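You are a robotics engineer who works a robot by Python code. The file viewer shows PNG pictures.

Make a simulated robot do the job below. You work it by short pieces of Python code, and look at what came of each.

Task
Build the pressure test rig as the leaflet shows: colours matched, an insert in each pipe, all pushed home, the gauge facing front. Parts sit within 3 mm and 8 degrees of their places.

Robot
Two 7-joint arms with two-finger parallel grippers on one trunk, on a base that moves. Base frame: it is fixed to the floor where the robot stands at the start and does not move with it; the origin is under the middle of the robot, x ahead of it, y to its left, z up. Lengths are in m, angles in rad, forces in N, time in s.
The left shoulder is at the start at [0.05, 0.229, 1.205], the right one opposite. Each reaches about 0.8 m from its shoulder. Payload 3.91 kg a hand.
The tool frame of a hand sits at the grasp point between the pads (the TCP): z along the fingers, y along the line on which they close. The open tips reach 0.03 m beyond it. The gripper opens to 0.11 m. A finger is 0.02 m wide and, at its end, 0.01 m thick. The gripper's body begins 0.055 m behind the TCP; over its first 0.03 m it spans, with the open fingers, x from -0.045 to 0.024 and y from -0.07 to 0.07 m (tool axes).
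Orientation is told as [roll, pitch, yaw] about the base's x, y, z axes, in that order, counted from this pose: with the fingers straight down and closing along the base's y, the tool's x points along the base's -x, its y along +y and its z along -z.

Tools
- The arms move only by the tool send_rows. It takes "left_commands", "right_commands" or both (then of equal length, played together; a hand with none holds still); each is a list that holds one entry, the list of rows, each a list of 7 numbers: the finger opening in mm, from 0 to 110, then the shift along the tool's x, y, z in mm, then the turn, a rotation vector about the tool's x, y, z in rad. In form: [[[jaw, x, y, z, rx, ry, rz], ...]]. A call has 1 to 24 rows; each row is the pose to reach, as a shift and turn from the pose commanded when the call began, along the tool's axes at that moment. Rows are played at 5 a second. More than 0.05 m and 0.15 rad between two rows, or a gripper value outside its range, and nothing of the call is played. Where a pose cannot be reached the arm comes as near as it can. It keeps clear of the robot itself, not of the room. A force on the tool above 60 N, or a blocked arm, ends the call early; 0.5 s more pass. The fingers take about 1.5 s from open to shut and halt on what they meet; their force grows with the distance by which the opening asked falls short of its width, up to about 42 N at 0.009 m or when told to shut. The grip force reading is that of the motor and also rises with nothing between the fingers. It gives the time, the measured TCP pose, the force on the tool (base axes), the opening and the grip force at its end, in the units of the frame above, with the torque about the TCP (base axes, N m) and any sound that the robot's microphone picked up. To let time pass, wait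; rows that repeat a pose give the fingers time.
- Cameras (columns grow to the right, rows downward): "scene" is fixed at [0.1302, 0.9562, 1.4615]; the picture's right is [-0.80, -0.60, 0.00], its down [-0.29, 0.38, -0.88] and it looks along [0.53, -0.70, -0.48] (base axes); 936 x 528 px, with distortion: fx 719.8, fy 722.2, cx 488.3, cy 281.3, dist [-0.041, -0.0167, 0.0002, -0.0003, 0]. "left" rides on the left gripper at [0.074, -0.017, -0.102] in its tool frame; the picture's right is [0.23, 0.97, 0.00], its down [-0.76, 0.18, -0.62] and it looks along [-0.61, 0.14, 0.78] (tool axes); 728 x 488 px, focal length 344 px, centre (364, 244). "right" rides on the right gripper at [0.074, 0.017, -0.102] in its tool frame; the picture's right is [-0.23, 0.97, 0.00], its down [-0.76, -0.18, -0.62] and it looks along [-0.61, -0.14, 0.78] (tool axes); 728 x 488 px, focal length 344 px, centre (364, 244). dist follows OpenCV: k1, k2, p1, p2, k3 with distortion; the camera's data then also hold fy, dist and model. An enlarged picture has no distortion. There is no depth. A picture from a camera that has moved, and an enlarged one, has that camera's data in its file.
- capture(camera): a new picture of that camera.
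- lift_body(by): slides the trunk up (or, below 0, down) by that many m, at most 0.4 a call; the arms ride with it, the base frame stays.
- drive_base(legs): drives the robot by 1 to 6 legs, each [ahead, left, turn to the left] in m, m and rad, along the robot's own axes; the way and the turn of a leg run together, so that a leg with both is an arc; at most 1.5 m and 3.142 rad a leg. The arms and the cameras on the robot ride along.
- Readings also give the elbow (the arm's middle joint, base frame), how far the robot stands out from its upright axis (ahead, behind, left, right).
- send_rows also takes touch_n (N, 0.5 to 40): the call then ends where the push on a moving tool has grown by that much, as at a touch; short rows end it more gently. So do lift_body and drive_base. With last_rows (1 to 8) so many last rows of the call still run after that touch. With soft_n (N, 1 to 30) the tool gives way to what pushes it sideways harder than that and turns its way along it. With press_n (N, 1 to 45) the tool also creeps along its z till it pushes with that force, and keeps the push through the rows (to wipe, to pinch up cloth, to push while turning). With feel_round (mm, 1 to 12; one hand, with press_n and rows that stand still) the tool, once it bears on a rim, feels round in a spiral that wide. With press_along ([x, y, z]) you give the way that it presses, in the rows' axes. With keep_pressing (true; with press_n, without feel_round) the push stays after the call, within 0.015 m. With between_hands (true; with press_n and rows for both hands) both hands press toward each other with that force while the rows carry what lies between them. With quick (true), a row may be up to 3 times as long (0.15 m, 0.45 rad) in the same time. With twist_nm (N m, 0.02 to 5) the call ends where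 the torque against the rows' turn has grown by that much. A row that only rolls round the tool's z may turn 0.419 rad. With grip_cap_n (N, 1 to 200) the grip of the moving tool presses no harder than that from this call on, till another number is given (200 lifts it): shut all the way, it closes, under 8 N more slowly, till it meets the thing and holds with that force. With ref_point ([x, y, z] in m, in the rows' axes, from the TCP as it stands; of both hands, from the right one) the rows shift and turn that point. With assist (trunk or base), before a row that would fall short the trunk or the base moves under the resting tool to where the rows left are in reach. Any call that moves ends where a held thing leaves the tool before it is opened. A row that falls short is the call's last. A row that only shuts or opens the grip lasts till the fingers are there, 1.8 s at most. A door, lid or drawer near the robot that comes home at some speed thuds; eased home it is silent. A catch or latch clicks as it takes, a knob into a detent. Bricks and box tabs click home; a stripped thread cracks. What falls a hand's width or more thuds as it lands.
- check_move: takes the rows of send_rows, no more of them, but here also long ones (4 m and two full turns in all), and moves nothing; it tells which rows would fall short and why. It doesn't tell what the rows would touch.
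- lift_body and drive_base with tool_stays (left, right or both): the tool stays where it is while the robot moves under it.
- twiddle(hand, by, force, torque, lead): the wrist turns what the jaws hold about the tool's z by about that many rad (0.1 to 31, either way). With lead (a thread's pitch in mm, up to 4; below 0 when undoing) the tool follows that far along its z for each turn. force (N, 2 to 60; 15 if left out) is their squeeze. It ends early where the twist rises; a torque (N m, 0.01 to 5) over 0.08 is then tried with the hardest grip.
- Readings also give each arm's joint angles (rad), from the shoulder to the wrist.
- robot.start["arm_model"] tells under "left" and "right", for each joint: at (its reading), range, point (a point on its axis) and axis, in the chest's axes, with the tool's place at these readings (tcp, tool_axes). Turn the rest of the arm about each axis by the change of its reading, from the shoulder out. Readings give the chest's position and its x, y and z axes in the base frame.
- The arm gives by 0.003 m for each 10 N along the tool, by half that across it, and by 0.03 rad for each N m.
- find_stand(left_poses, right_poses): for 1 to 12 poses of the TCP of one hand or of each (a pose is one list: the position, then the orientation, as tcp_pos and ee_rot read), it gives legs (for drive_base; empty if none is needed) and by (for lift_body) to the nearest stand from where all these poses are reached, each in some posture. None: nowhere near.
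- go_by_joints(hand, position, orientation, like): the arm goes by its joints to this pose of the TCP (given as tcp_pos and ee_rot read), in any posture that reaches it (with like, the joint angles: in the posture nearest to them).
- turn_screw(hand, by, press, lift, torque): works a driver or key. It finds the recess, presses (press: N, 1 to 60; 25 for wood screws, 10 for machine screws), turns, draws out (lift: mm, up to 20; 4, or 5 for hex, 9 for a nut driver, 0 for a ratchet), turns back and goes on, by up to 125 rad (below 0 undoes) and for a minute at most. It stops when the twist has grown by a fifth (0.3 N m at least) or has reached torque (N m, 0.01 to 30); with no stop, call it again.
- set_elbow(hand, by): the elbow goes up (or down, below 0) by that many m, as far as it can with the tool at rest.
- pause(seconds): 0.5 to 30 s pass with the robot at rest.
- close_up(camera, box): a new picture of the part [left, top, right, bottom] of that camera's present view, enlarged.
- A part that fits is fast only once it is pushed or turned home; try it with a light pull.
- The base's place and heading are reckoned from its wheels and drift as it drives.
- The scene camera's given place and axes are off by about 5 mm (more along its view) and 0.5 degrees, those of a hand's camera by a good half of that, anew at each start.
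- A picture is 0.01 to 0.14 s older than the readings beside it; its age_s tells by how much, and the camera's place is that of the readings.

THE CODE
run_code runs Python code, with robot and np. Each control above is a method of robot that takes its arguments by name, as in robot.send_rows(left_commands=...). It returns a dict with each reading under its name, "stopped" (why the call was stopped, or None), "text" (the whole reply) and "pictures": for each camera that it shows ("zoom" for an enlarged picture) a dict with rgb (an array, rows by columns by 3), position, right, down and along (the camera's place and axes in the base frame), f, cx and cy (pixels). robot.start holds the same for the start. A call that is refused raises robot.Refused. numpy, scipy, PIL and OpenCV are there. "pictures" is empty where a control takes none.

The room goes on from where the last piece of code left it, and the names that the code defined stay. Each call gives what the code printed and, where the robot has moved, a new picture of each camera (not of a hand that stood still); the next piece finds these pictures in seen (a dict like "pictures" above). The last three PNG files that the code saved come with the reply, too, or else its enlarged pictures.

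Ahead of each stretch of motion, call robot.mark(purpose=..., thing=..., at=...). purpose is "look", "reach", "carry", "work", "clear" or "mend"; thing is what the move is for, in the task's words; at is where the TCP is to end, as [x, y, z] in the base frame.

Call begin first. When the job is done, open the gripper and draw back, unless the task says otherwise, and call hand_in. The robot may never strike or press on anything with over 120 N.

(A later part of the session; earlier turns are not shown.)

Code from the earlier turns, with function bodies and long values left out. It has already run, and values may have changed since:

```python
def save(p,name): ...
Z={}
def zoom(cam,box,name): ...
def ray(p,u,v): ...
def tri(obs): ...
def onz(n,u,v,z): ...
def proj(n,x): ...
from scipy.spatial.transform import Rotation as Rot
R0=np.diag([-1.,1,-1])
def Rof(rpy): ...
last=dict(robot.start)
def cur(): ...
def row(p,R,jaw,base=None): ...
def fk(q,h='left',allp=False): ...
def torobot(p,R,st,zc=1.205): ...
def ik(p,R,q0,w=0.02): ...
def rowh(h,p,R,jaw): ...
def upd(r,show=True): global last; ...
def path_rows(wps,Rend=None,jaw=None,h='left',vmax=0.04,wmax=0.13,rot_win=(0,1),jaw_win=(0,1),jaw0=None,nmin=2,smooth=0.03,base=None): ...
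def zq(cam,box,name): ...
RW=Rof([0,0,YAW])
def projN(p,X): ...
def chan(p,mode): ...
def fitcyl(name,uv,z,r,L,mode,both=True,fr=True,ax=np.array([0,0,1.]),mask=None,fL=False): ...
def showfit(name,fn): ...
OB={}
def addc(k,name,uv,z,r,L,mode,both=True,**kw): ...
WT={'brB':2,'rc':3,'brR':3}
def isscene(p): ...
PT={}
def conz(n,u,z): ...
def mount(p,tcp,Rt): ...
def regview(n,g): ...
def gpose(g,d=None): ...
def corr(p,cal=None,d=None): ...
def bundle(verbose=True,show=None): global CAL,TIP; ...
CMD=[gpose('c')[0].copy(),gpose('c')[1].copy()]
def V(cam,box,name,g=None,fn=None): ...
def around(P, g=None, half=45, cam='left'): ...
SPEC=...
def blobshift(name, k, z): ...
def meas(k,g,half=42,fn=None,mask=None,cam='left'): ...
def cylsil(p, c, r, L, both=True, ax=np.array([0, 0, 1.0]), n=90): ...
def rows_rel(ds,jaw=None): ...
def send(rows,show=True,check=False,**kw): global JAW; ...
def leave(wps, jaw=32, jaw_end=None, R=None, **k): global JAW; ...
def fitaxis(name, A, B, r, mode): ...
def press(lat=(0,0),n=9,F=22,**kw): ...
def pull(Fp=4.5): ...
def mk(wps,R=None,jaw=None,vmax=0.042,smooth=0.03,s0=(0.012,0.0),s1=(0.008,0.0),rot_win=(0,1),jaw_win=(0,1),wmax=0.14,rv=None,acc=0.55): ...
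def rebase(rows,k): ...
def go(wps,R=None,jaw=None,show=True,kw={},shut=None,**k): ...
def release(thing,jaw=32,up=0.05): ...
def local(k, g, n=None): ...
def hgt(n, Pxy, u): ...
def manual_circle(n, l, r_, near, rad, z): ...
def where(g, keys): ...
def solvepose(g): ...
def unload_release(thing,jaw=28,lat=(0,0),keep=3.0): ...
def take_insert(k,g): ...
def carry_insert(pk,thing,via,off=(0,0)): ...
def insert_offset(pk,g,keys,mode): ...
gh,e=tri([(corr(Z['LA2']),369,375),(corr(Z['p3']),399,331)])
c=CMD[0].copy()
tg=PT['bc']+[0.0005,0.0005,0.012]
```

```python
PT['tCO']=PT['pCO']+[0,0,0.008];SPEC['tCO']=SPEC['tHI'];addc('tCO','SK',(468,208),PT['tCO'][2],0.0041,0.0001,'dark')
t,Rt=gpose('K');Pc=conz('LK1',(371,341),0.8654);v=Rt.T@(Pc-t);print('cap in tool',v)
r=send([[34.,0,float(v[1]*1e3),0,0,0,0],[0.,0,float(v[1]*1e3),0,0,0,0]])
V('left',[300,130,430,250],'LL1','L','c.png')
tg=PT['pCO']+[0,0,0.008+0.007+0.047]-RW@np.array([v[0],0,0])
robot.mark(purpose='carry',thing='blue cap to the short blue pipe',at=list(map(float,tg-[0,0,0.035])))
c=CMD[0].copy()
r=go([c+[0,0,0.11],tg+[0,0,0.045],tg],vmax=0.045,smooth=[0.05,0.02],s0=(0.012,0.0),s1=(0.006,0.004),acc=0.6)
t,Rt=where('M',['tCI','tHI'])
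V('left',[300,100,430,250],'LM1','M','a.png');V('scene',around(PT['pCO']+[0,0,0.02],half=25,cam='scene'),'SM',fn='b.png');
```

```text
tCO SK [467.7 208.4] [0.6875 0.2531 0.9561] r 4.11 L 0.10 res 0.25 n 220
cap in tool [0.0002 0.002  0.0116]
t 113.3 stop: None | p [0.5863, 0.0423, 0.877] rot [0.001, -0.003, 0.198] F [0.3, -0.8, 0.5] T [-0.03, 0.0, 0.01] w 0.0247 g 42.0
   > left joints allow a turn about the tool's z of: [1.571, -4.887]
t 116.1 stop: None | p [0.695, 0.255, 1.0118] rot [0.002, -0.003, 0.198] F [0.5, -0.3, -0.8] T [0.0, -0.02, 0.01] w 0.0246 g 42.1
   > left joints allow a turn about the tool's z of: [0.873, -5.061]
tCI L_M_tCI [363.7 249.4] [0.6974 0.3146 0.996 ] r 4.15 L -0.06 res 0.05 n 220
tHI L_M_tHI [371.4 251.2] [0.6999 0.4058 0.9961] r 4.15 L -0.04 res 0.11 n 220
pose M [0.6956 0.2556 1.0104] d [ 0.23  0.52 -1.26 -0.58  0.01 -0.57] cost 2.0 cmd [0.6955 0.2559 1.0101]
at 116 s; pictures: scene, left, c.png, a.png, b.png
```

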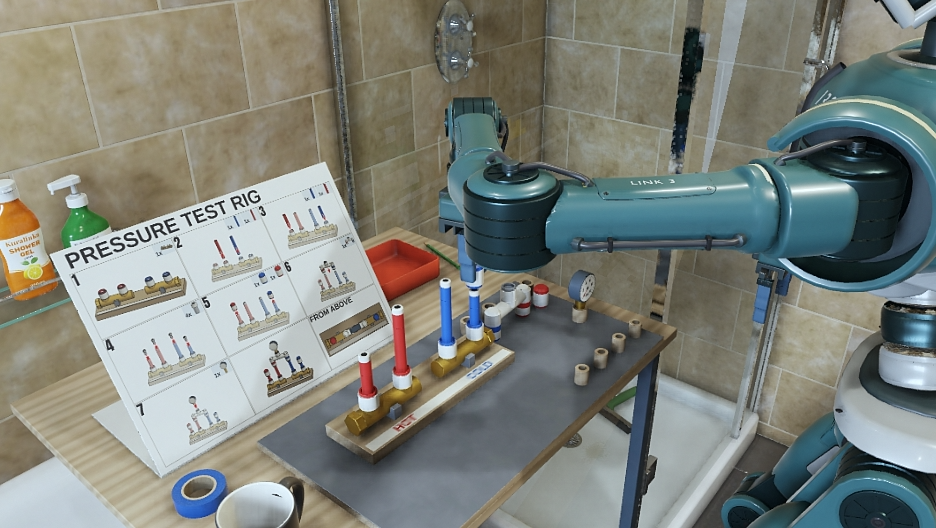

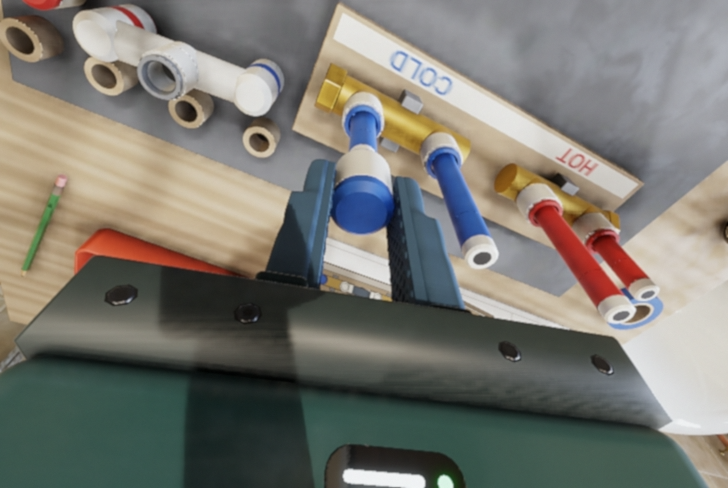

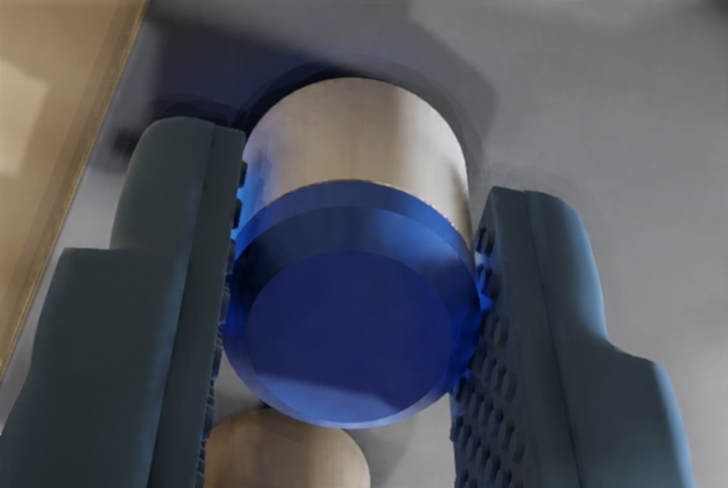

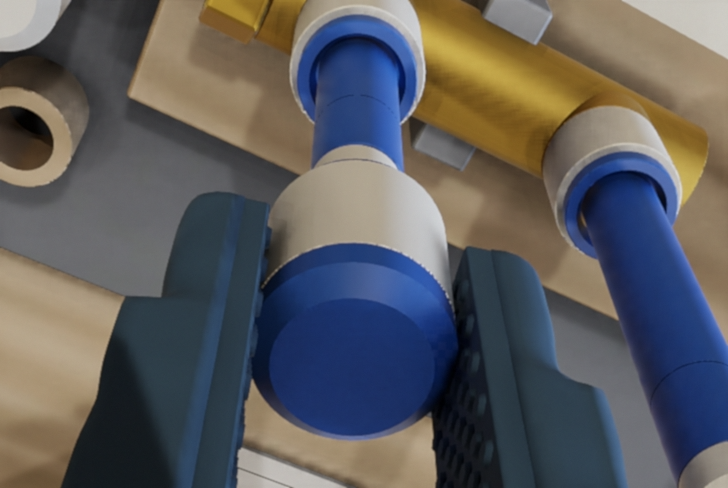

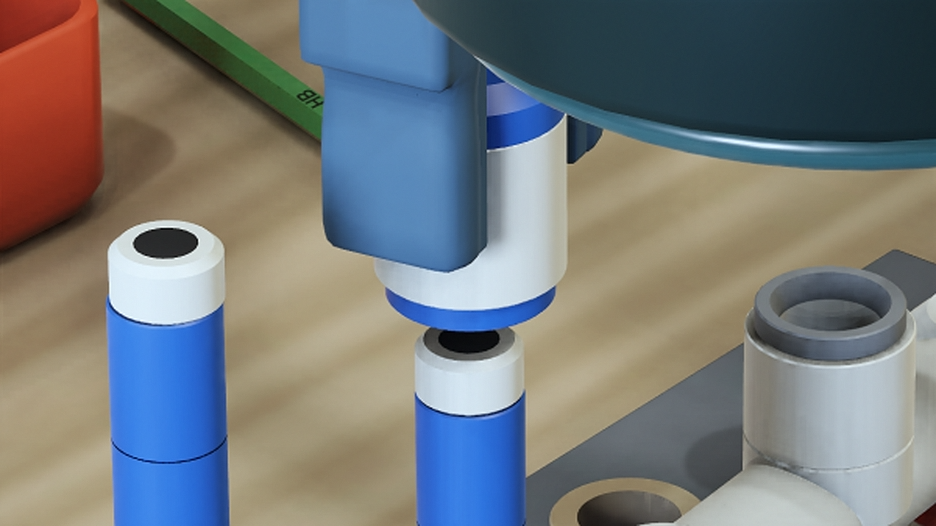

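```python
robot.mark(purpose='work',thing='push the blue cap onto the short blue pipe',at=[0.6956,0.2558,0.976])
r=press((0.0,0.0002),12,F=23)
if 'snap' in r['text']:
    robot.mark(purpose='work',thing='light pull on the blue cap',at=[0.6956,0.2558,0.978])
    pull(5)
V('scene',around(PT['pCO']+[0,0,0.0],half=25,cam='scene'),'SN',fn='b.png');V('left',[300,100,430,250],'LN1','N','a.png');
```

```text
t 118.7 stop: None | p [0.6946, 0.2559, 0.975] rot [-0.002, -0.008, 0.201] F [-1.8, 2.5, 22.7] T [0.03, 0.2, 0.02] w 0.0246 g 41.8
   > left joints allow a turn about the tool's z of: [0.873, -5.061]
   > heard: snap
t 119.8 stop: None | p [0.6948, 0.2561, 0.975] rot [-0.002, -0.003, 0.2] F [-0.2, -0.6, -7.5] T [-0.1, -0.1, 0.0] w 0.0246 g 41.8
   > left joints allow a turn about the tool's z of: [0.873, -5.061]
mean [1.3, -0.1, -7.21]
at 120 s; pictures: scene, left, b.png, a.png
```

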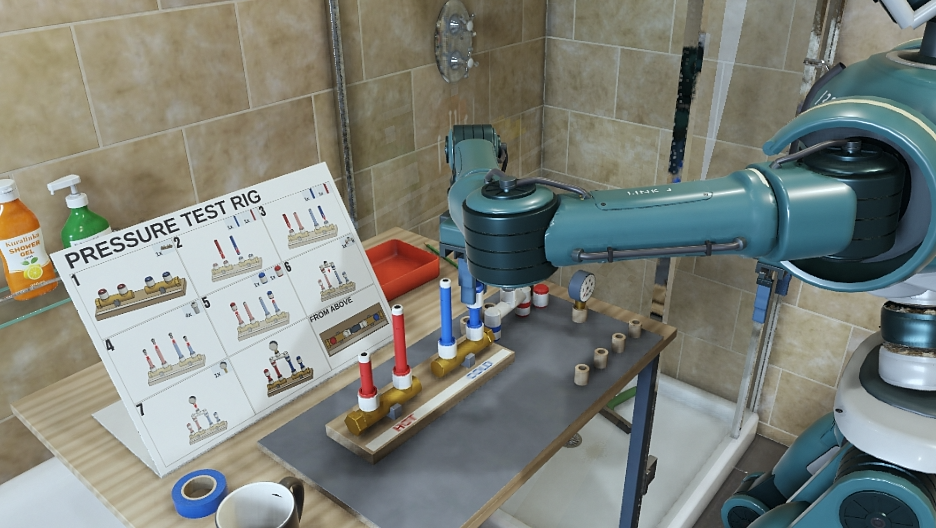

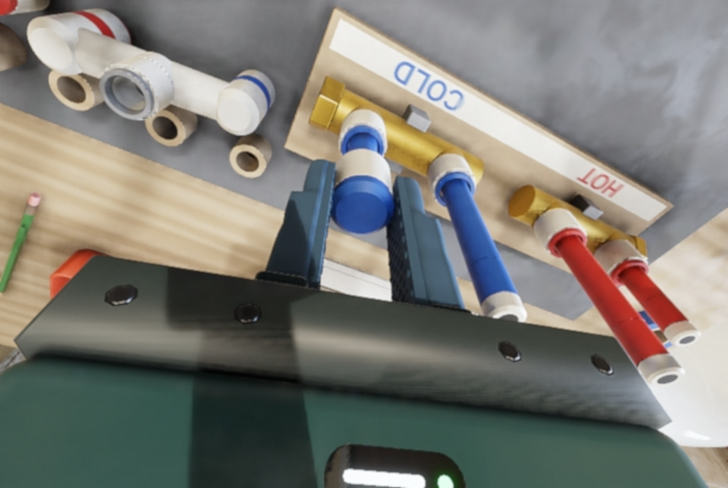

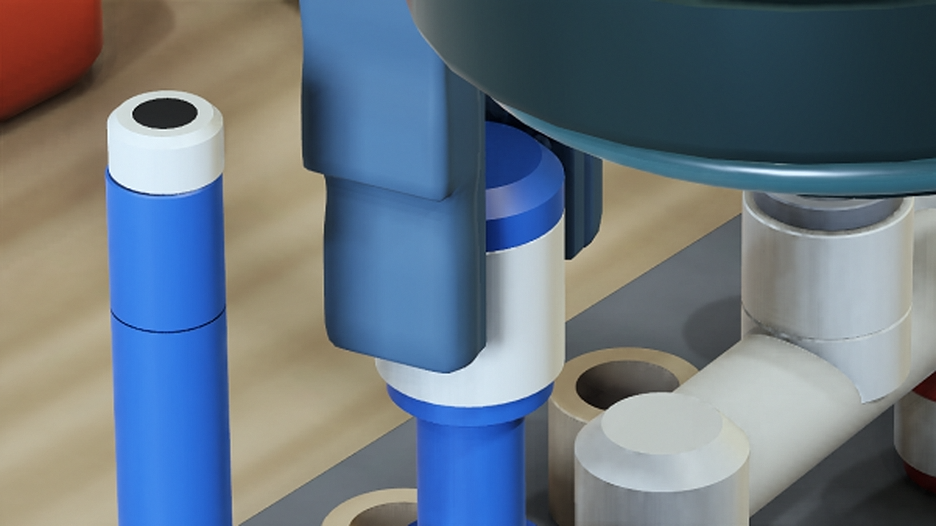

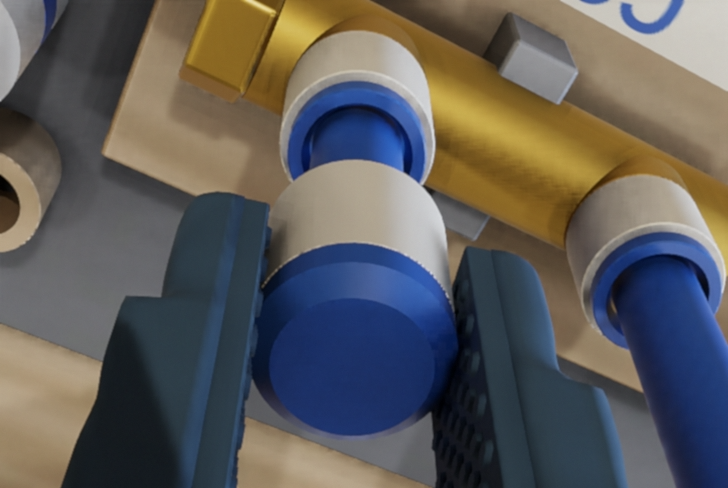

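```python
CMD[0][:2]=[0.6954,0.2559]
R7=Rof([0,0,0.7]);c=CMD[0].copy();tg=PT['rc']+R7@np.array([0.0015,0,0])+[0,0,0.032+0.001]
release('blue cap',40)
robot.mark(purpose='reach',thing='red cap',at=list(map(float,tg-[0,0,0.019])))
r=go([c+[0,0,0.045],tg+[0,0,0.075],tg],R=R7,jaw=38,smooth=[0.02,0.035],vmax=0.042,rot_win=(0.15,0.8))
V('left',[290,110,500,260],'LO1','O','a.png');V('scene',around(PT['rc']+[0,0,0.0],half=35,cam='scene'),'SO',fn='b.png');
```

```text
t 123.2 stop: None | p [0.7113, 0.0538, 0.8985] rot [-0.003, 0.0, 0.702] F [-0.8, 0.2, 0.1] T [-0.02, -0.03, 0.01] w 0.0388 g 0.0
   > left joints allow a turn about the tool's z of: [1.571, -4.712]
at 123 s; pictures: scene, left, a.png, b.png
```

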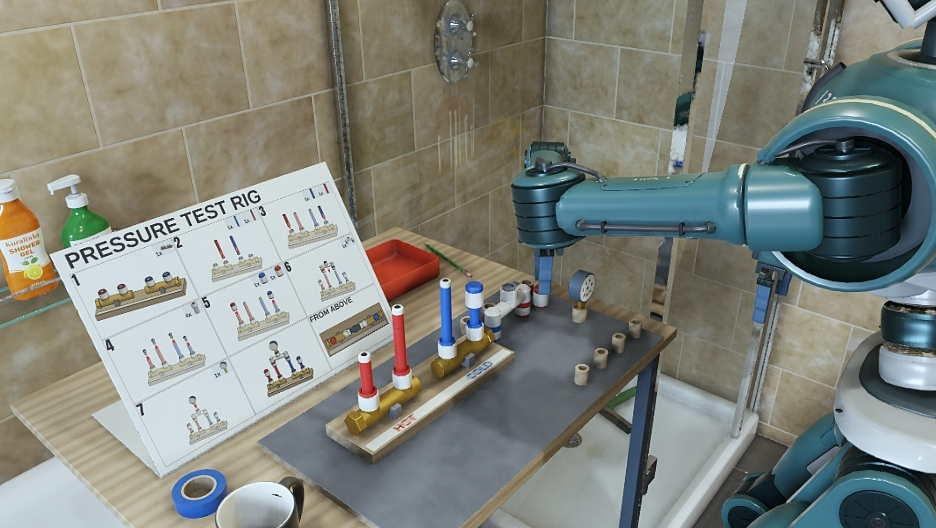

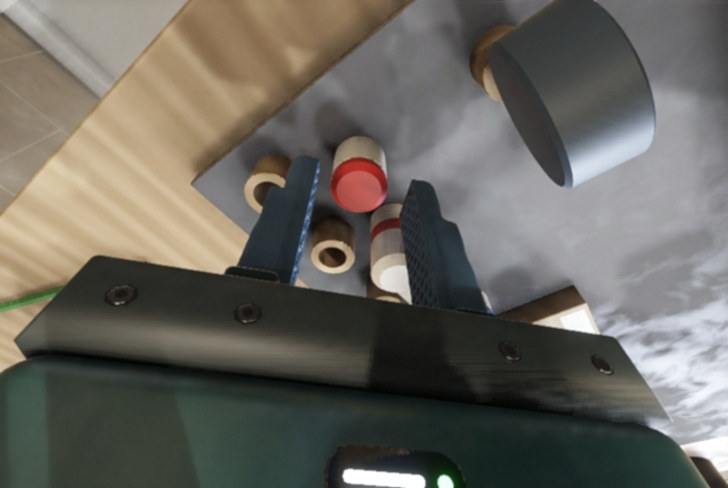

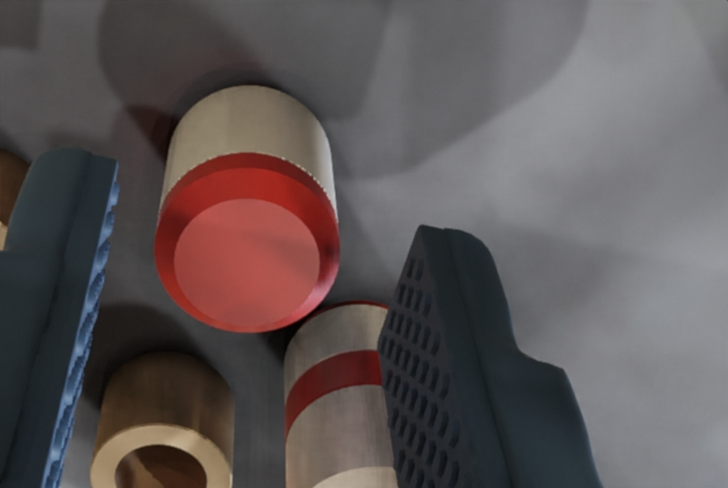

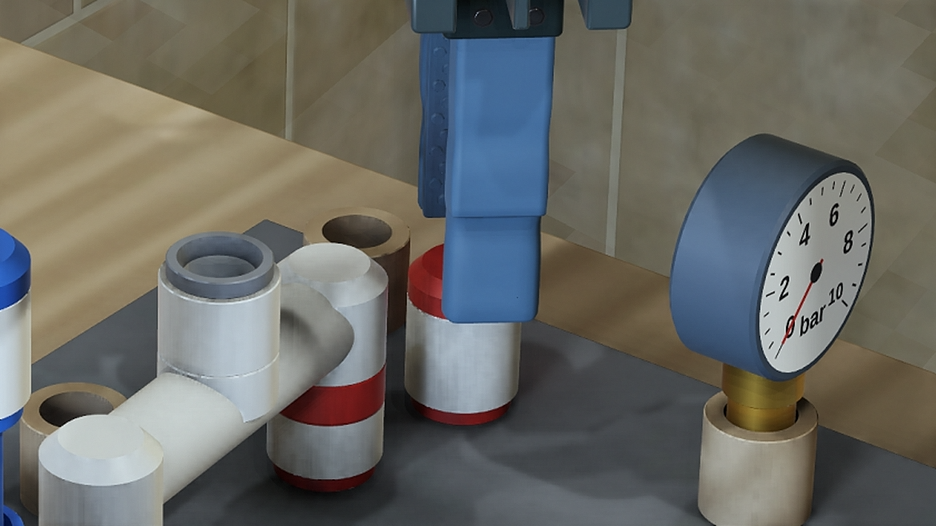

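```python
V('left',[450,0,680,200],'LO2','O')
t,Rt=gpose('O');Pc=conz('LO1',(247,261),0.8654);v=Rt.T@(Pc-t);print('cap in tool',v)
dz=(v[2]-0.0135)*1e3;y=float(v[1]*1e3)
r=send([[37.,0,y,dz*0.45,0,0,0],[36.,0,y,dz*0.85,0,0,0],[35.,0,y,dz,0,0,0],[0.,0,y,dz,0,0,0]])
V('left',[300,130,430,250],'LP1','P','c.png')
tg=PT['pHO']+[0,0,0.008+0.007+0.049]-RW@np.array([v[0],0,0])
robot.mark(purpose='carry',thing='red cap to the short red pipe',at=list(map(float,tg-[0,0,0.035])))
c=CMD[0].copy()
r=go([c+[0,0,0.12],np.array([0.705,0.23,1.08]),np.r_[tg[:2],1.08],tg],vmax=0.047,smooth=[0.05,0.05,0.02],s0=(0.012,0.0),s1=(0.006,0.004),acc=0.6,rot_win=(0.15,0.75))
t,Rt=where('Q',['tHI'])
V('left',[300,100,430,250],'LQ1','Q','a.png');V('scene',around(PT['pHO']+[0,0,0.02],half=25,cam='scene'),'SQ',fn='b.png');
```

```text
cap in tool [-0.0024 -0.0008  0.0337]
t 124.6 stop: None | p [0.7119, 0.0513, 0.8787] rot [-0.002, 0.002, 0.702] F [0.1, 0.1, 0.6] T [-0.01, -0.03, -0.03] w 0.0246 g 42.0
   > left joints allow a turn about the tool's z of: [1.571, -4.538]
t 128.4 stop: None | p [0.6982, 0.4647, 1.0115] rot [0.002, 0.001, 0.198] F [0.7, -0.3, 0.7] T [0.01, 0.01, 0.01] w 0.0246 g 41.7
   > left joints allow a turn about the tool's z of: [0.349, -5.585]
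tHI L_Q_tHI [344.5 239.2] [0.7    0.4028 0.9961] r 4.12 L -0.01 res 0.13 n 220
pose Q [0.6987 0.4656 1.0112] d [-0.06  1.27 -0.29  0.08  0.   -0.01] cost 1.2 cmd [0.6989 0.4652 1.0119]
at 128 s; pictures: scene, left, c.png, a.png, b.png
```

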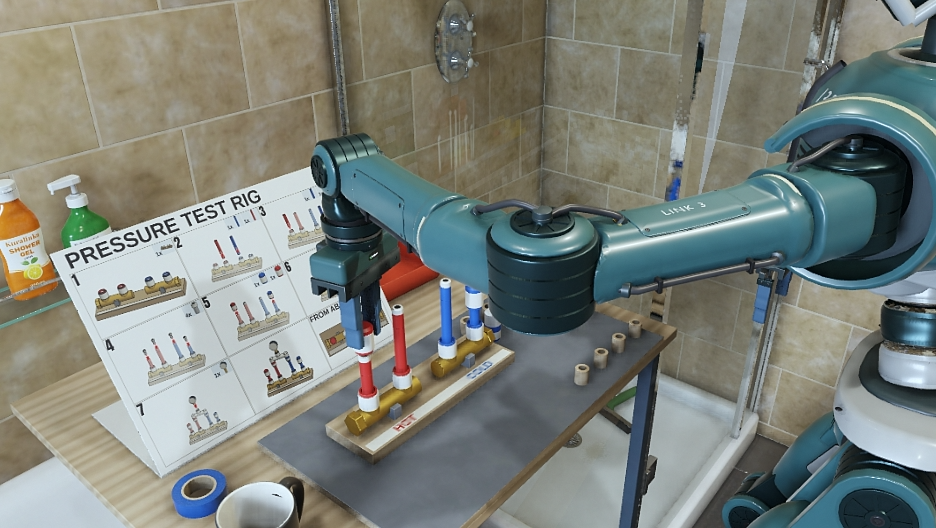

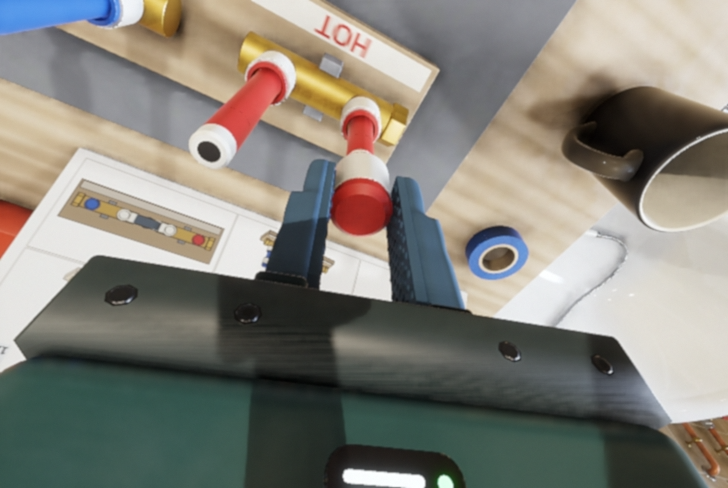

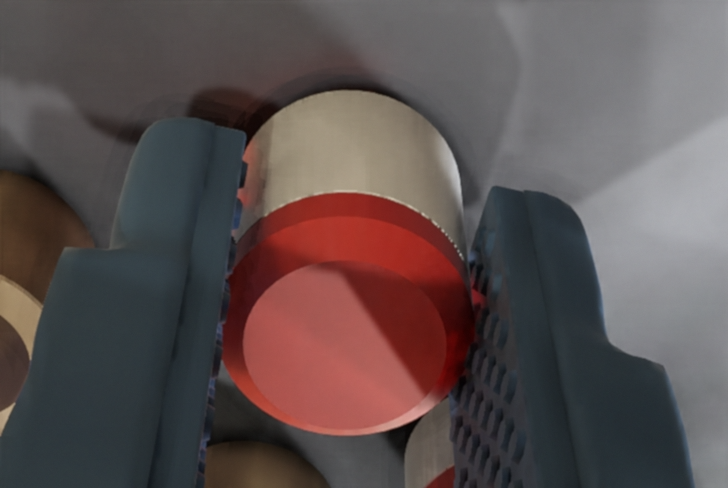

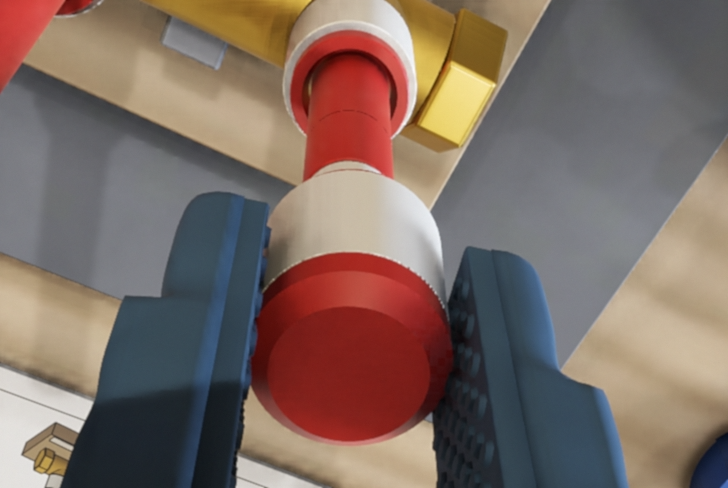

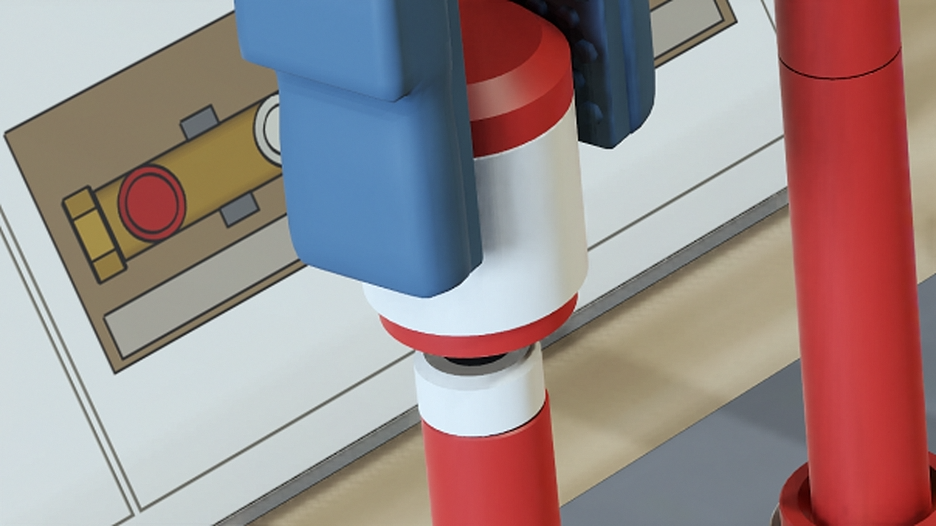

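```python
robot.mark(purpose='work',thing='push the red cap onto the short red pipe',at=[0.699,0.4653,0.977])
r=press((0.0003,-0.0003),12,F=23)
if 'snap' in r['text']:
    robot.mark(purpose='work',thing='light pull on the red cap',at=[0.699,0.4653,0.979])
    pull(4)
V('scene',around(PT['pHO']+[0,0,0.0],half=25,cam='scene'),'SR_',fn='b.png');save(Z['Ll2'],'a.png');save(Z['Lp3'],'c.png')
```

```text
t 131.0 stop: None | p [0.6993, 0.4642, 0.977] rot [0.003, -0.011, 0.204] F [-3.1, 2.2, 22.8] T [0.08, 0.19, 0.02] w 0.0246 g 42.4
   > left joints allow a turn about the tool's z of: [0.349, -5.585]
   > heard: snap
t 132.0 stop: None | p [0.6991, 0.4644, 0.9771] rot [-0.002, -0.008, 0.202] F [3.5, 0.8, -2.7] T [-0.02, -0.22, 0.06] w 0.0246 g 42.4
   > left joints allow a turn about the tool's z of: [0.349, -5.585]
mean [2.91, 0.44, -1.76]
at 132 s; pictures: scene, left, b.png, a.png, c.png
```

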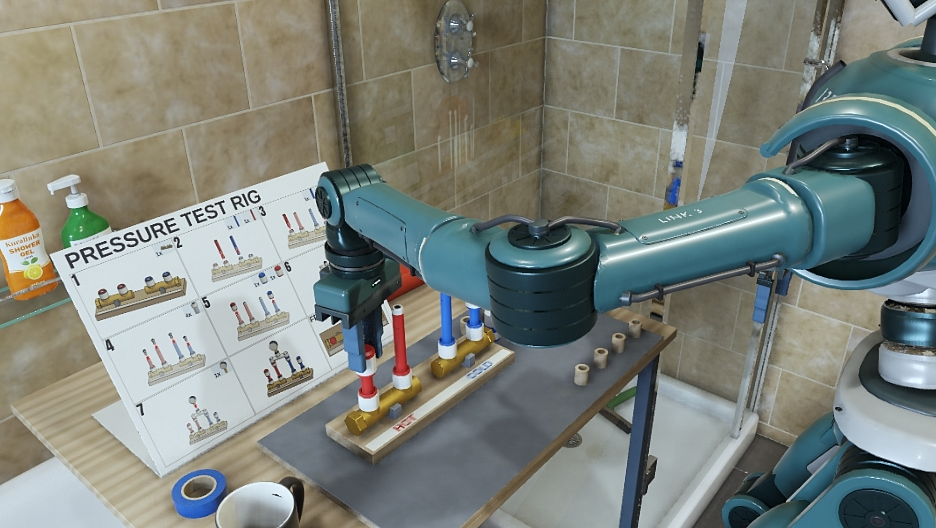

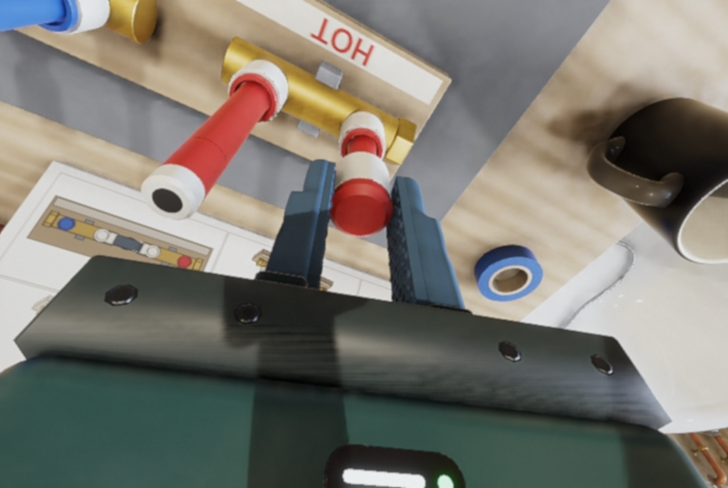

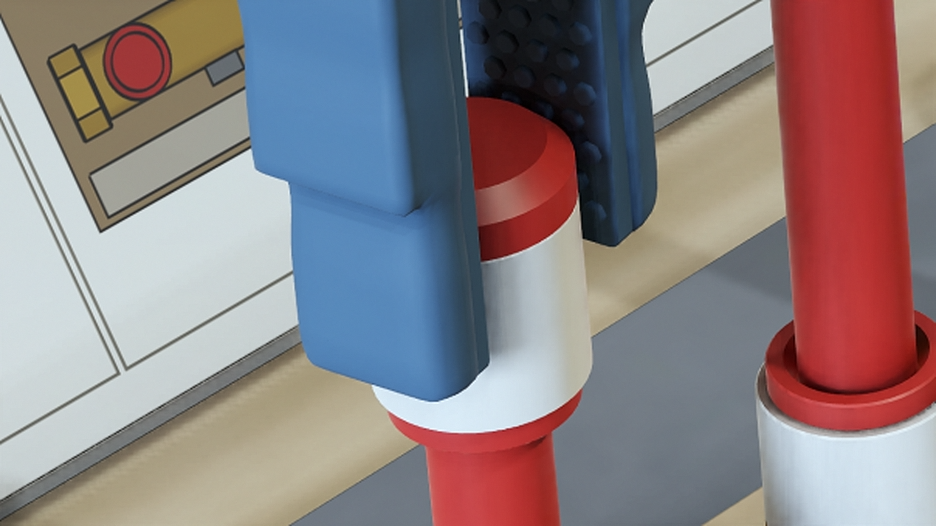

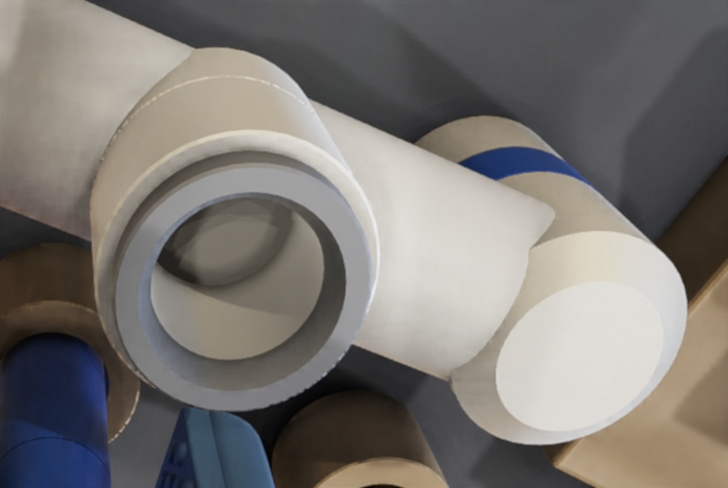

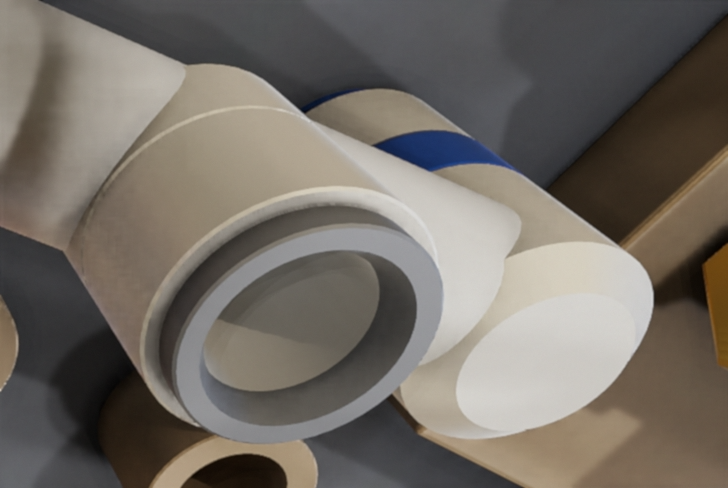

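```python
r=send(rows_rel([[0,0,0.0015]]*3));print(r.get('left_mean force'))
CMD[0][2]=last['left_tcp_pos'][2]-last['left_wrist_force'][2]/2500
OB['boss']={'Ll2':np.array([243,285.]),'Lp3':np.array([308,331.]),'sBr':np.array([428.5,181.]),'Li3':np.array([352,337.]),'SK':np.array([828,174.])};WT['boss']=3
OB['brB'].pop('Lb1');OB['brB']['Ll2']=np.array([580,355.]);OB['brB']['Lp3']=np.array([546,361.]);OB['brB']['SK']=np.array([662,423.])
OB['brR']['SO']=np.array([330,262.])
for k in('boss','brB','brR'):
    PT[k],e=tri([(corr(Z[n]),*u) for n,u in OB[k].items()]);print(k,PT[k],e)
dv=PT['brB']-PT['brR'];YB=np.arctan2(-dv[0],dv[1]);dv2=PT['pHI']-PT['pCI'];YD=np.arctan2(-dv2[0],dv2[1]);print(YB,np.linalg.norm(dv),YD,np.linalg.norm(dv2))
print('leaflet foot',conz('Lb1',(288,427),0.82),conz('leaf',(291,518),0.82),conz('leaf',(675,293),0.82))
print('leaflet top',hgt('leaf',(0.95,0.22),(552,22)),[conz('leaf',(552,22),z) for z in(1.05,1.08,1.1)])
```

```text
t 132.7 stop: None | p [0.6992, 0.4643, 0.9771] rot [-0.002, -0.006, 0.202] F [2.6, 1.5, -5.3] T [-0.01, -0.19, 0.1] w 0.0246 g 41.7
   > left joints allow a turn about the tool's z of: [0.349, -5.585]
[2.57, 0.91, -4.98]
boss [0.7176 0.1405 0.9036] [np.float64(0.5), np.float64(0.4), np.float64(0.6), np.float64(0.2), np.float64(0.4)]
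brB [0.7152 0.1853 0.882 ] [np.float64(0.4), np.float64(0.2), np.float64(0.3), np.float64(0.3), np.float64(0.4), np.float64(0.2)]
brR [0.7206 0.0954 0.8819] [np.float64(0.2), np.float64(0.1), np.float64(0.0), np.float64(0.2)]
0.05914011361002573 0.09000011131669176 -0.029054994672435244 0.09002895317058635
leaflet foot [0.8484 0.2584 0.82  ] [0.8604 0.6782 0.82  ] [0.8458 0.2562 0.82  ]
leaflet top 1.0874681153404082 [array([1.0712, 0.1935, 1.05  ]), array([1.0024, 0.2494, 1.08  ]), array([0.9564, 0.2867, 1.1   ])]
at 133 s; pictures: scene
```

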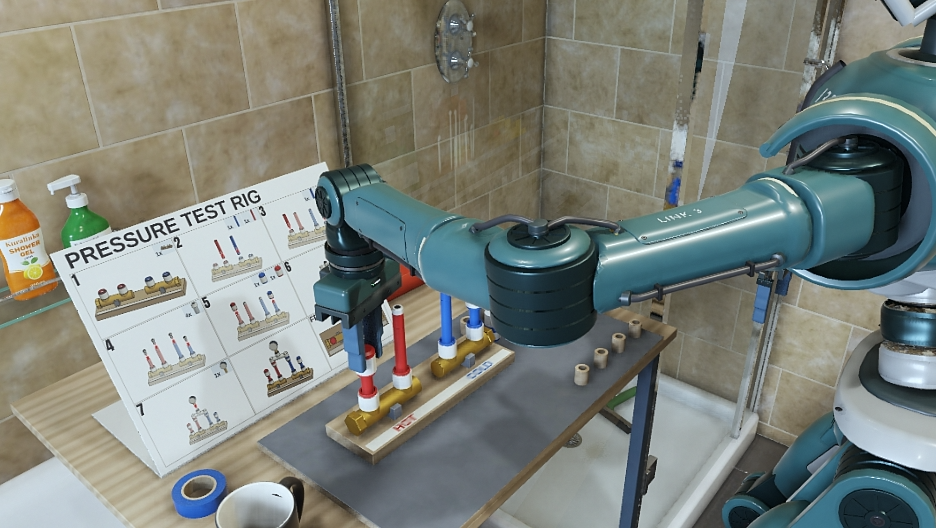

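```python
CMD[0][:2]=[0.6992,0.465]
RB=Rof([0,0,YB]);c=CMD[0].copy();BC=(PT['brB']+PT['brR'])/2;tg=np.r_[BC[:2],0.931]
release('red cap',40)
robot.mark(purpose='reach',thing='bridge',at=list(map(float,np.r_[BC[:2],0.9155])))
r=go([c+[0,0,0.075],np.array([0.712,0.25,1.05]),tg+[0,0,0.08],tg],R=RB,jaw=40,smooth=[0.02,0.04,0.035],vmax=0.046,rot_win=(0.15,0.8))
V('left',[210,90,520,290],'LT1','T','a.png');V('scene',around(PT['boss']+[0,0,0.0],half=35,cam='scene'),'ST',fn='b.png');
```

```text
t 137.4 stop: None | p [0.7194, 0.1396, 0.9312] rot [0.001, -0.003, 0.055] F [0.4, 0.3, -0.2] T [0.01, 0.02, -0.03] w 0.0399 g 0.0
   > left joints allow a turn about the tool's z of: [0.873, -5.236]
at 137 s; pictures: scene, left, a.png, b.png
```

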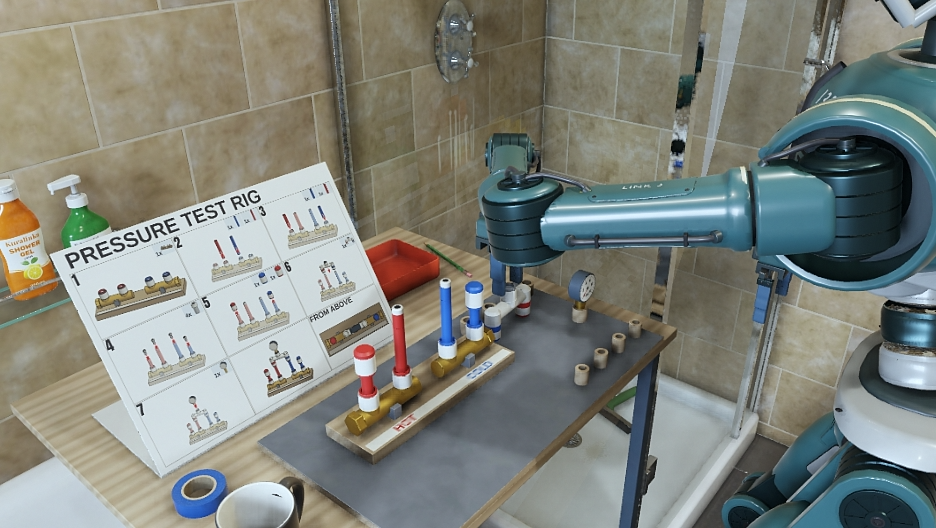

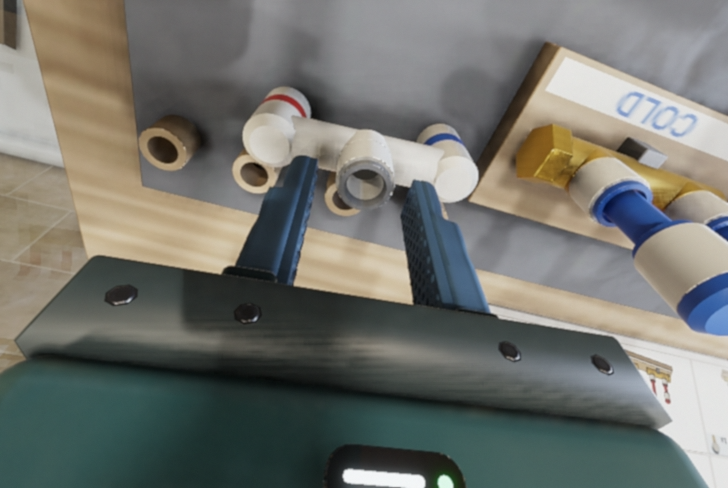

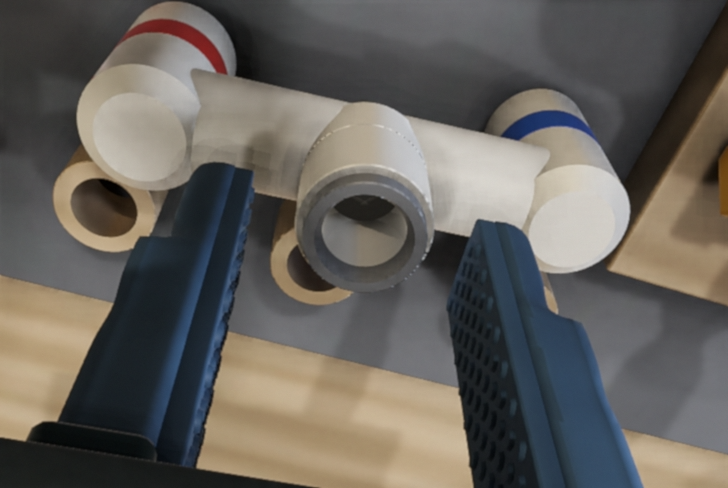

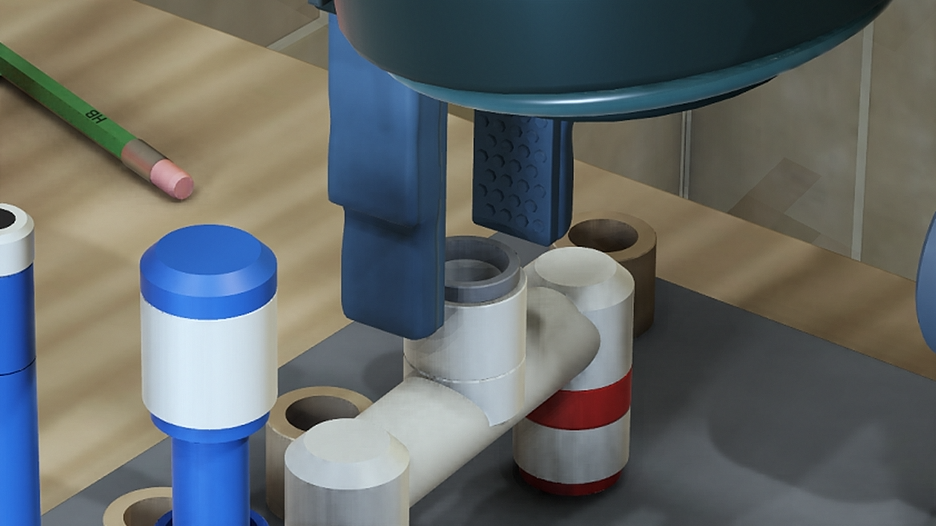

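```python
OB['brR']['LT1']=np.array([139.5,137.]);OB['brB']['LT1']=np.array([572,228.]);OB['boss']['LT1']=np.array([364,235.]);WT['brB']=2;WT['brR']=2
t,Rt=solvepose('T')
for k in('brR','brB','boss'): print(k,Rt.T@(conz('LT1',OB[k]['LT1'],PT[k][2])-t))
for u,v_ in((413,378),(425,379)): print('bar top',hgt('ST',BC[:2]+[-0.0008,0.0132],(u,v_)))
v=Rt.T@(np.r_[BC[:2],0.9036]-t);print(v)
dz=(v[2]-0.0130)*1e3;x,y=float(v[0]*1e3),float(v[1]*1e3)
r=send([[38.,x*.6,y*.6,dz*0.5,0,0,0],[35.,x,y,dz*0.9,0,0,0],[33.,x,y,dz,0,0,0],[0.,x,y,dz,0,0,0]])
V('left',[210,90,520,290],'LU1','U','a.png');V('scene',around(PT['boss']+[0,0,0.0],half=35,cam='scene'),'SU',fn='b.png');
```

```text
pose T [0.7207 0.1397 0.9315] d [ 1.16  0.26  0.51  0.06 -0.09 -0.19] cost 1.6 cmd [0.7179 0.1403 0.931 ]
brR [ 0.0026 -0.0443  0.0495]
brB [0.0032 0.0457 0.0496]
boss [0.0033 0.0006 0.0279]
bar top 0.8816887939397308
bar top 0.8814745545492841
[0.0028 0.0007 0.0279]
t 138.6 stop: None | p [0.7161, 0.1402, 0.917] rot [0.001, -0.003, 0.055] F [0.0, -0.7, 0.3] T [0.02, 0.01, 0.02] w 0.0252 g 41.6
   > left joints allow a turn about the tool's z of: [0.873, -5.236]
at 139 s; pictures: scene, left, a.png, b.png
```

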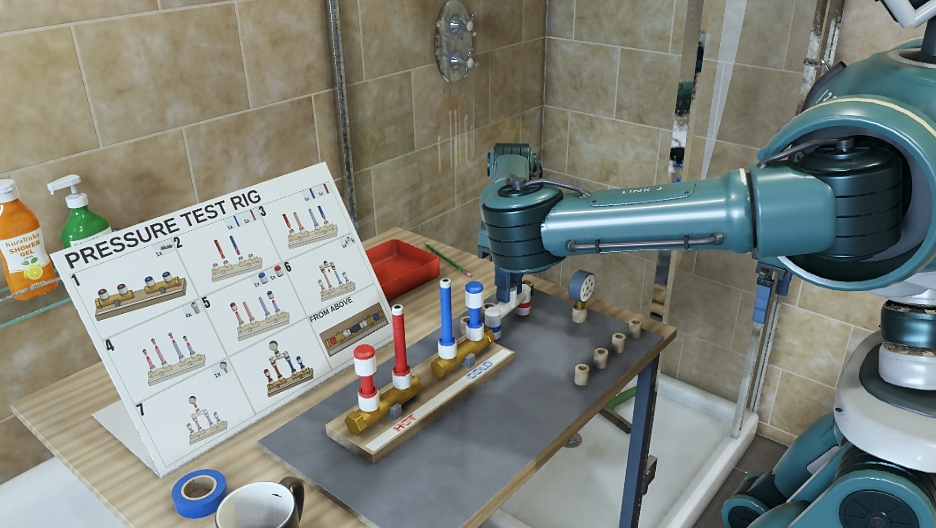

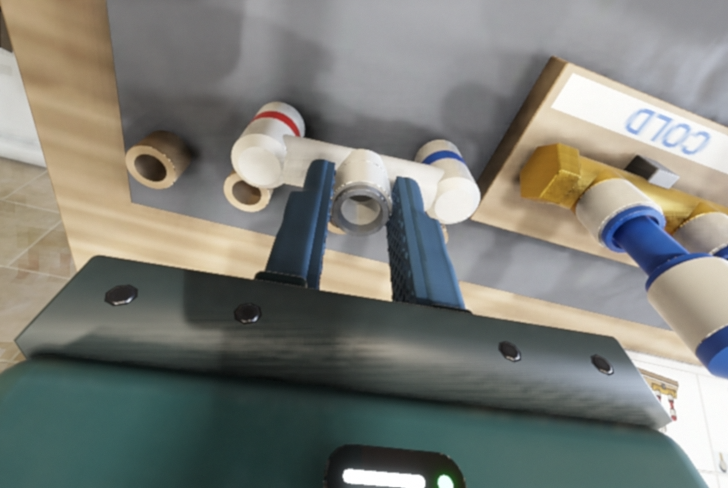

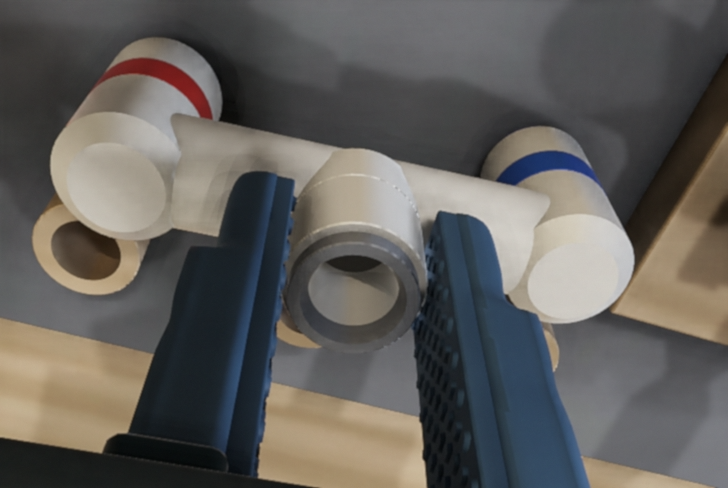

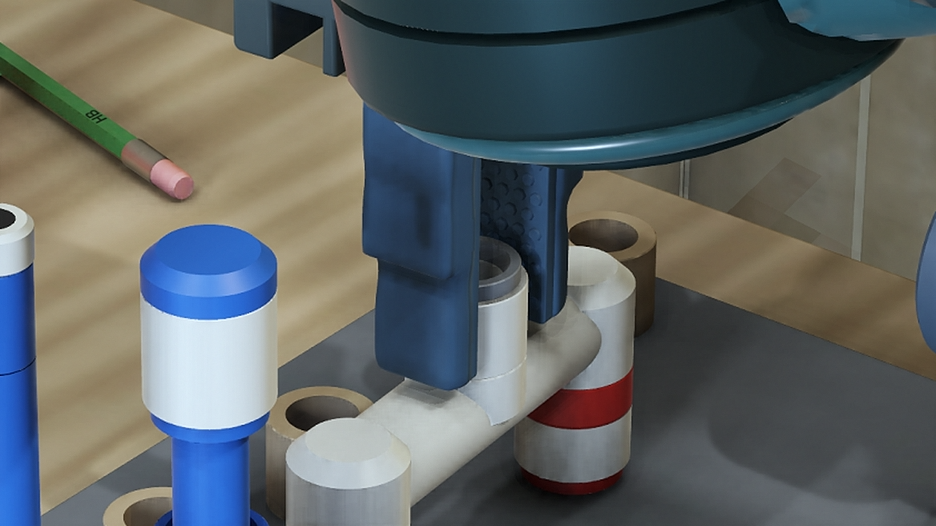

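```python
def toolray(n,u):
    p=corr(Z[n]);o,d=ray(p,*u);return p['Rt'].T@(o-p['tcp']),p['Rt'].T@d
def legs(n,uR,uB):
    (o,a),(o,b)=toolray(n,uR),toolray(n,uB)
    s=0.09/np.linalg.norm(a/a[2]-b/b[2]);return o+a/a[2]*s,o+b/b[2]*s
lR,lB=legs('LU1',(116,190),(573,281));print(lR,lB)
mid_=(lR+lB)/2;dl=lR-lB
# hand yaw for which the red leg points from the blue pipe to the red one
a_=R0@dl;YH=(np.arctan2(dv2[1],dv2[0])-np.arctan2(a_[1],a_[0]))%(2*np.pi);print(YH)
RH=Rof([0,0,YH]);PM=(PT['pHI']+PT['pCI'])/2
tg=np.r_[PM[:2],0.996+0.010]-RH@(mid_+[0,0,0.052]);print(tg)
c=CMD[0].copy()
P=np.array([c,c+[0,0,0.205],np.r_[tg[:2],1.135],tg])
dense=mk(list(P[1:]),R=CMD[1],vmax=0.002,s0=(0.002,0),s1=(0.002,0),smooth=[0.1,0.03])
D=np.vstack([[0,0,0],np.array(dense)[:,1:4]]);Ls=np.r_[0,np.cumsum(np.linalg.norm(np.diff(D,axis=0),axis=1))]
st_=np.array([12,20]+[24]*16+[21,18,15,12,9,6.]);st_*=Ls[-1]/st_.sum();s_=np.cumsum(st_)
rv=Rot.from_matrix(CMD[1].T@RH).as_rotvec();print(rv,Ls[-1])
fr=np.clip((np.arange(1,25)-1)/21,0,1)
rows=[[0.]+[float(np.interp(s_[i],Ls,D[:,k])) for k in range(3)]+list(map(float,rv*fr[i])) for i in range(24)]
for i in range(0,24,2): print(CMD[0]+CMD[1]@np.array(rows[i][1:4])/1e3,round(rows[i][6],2))
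cm=robot.check_move(left_commands=[rows]);print(cm['text'])
if rv[2]<0 and 'every row' in cm['text']:
    robot.mark(purpose='carry',thing='bridge to the long pipes',at=list(map(float,tg-[0,0,0.038])))
    r=send(rows);print(last['left_joint angles'])
    V('left',[210,60,520,270],'LV1','V','a.png');V('scene',around(PM+[0,0,0.03],half=35,cam='scene'),'SV',fn='b.png');
```

```text
[-0.0021 -0.0453  0.0354] [-0.0013  0.0447  0.0354]
3.1041906391878022
[0.6999 0.3604 1.0934]
[-0.     -0.     -3.0451] 419.58640792037454
[0.715  0.1409 0.9262] -0.0
[0.715  0.1409 0.9634] -0.29
[0.715  0.1409 1.0039] -0.58
[0.7149 0.1425 1.0443] -0.87
[0.714  0.1551 1.0826] -1.16
[0.7121 0.183  1.1113] -1.45
[0.7095 0.2207 1.125 ] -1.74
[0.7068 0.261  1.1287] -2.03
[0.704  0.3013 1.1313] -2.32
[0.7014 0.3392 1.1328] -2.61
[0.7    0.359  1.1161] -2.9
[0.6999 0.3604 1.0985] -3.05
every row is in reach
t 143.7 stop: None | p [0.6995, 0.3593, 1.094] rot [-0.002, 0.002, 3.103] F [-0.4, 0.4, -0.9] T [-0.02, -0.02, -0.01] w 0.0252 g 42.2
   > left joints allow a turn about the tool's z of: [3.491, -2.443]
[1.634, 0.942, -1.429, 1.522, -1.546, 1.761, 0.548]
at 144 s; pictures: scene, left, a.png, b.png
```

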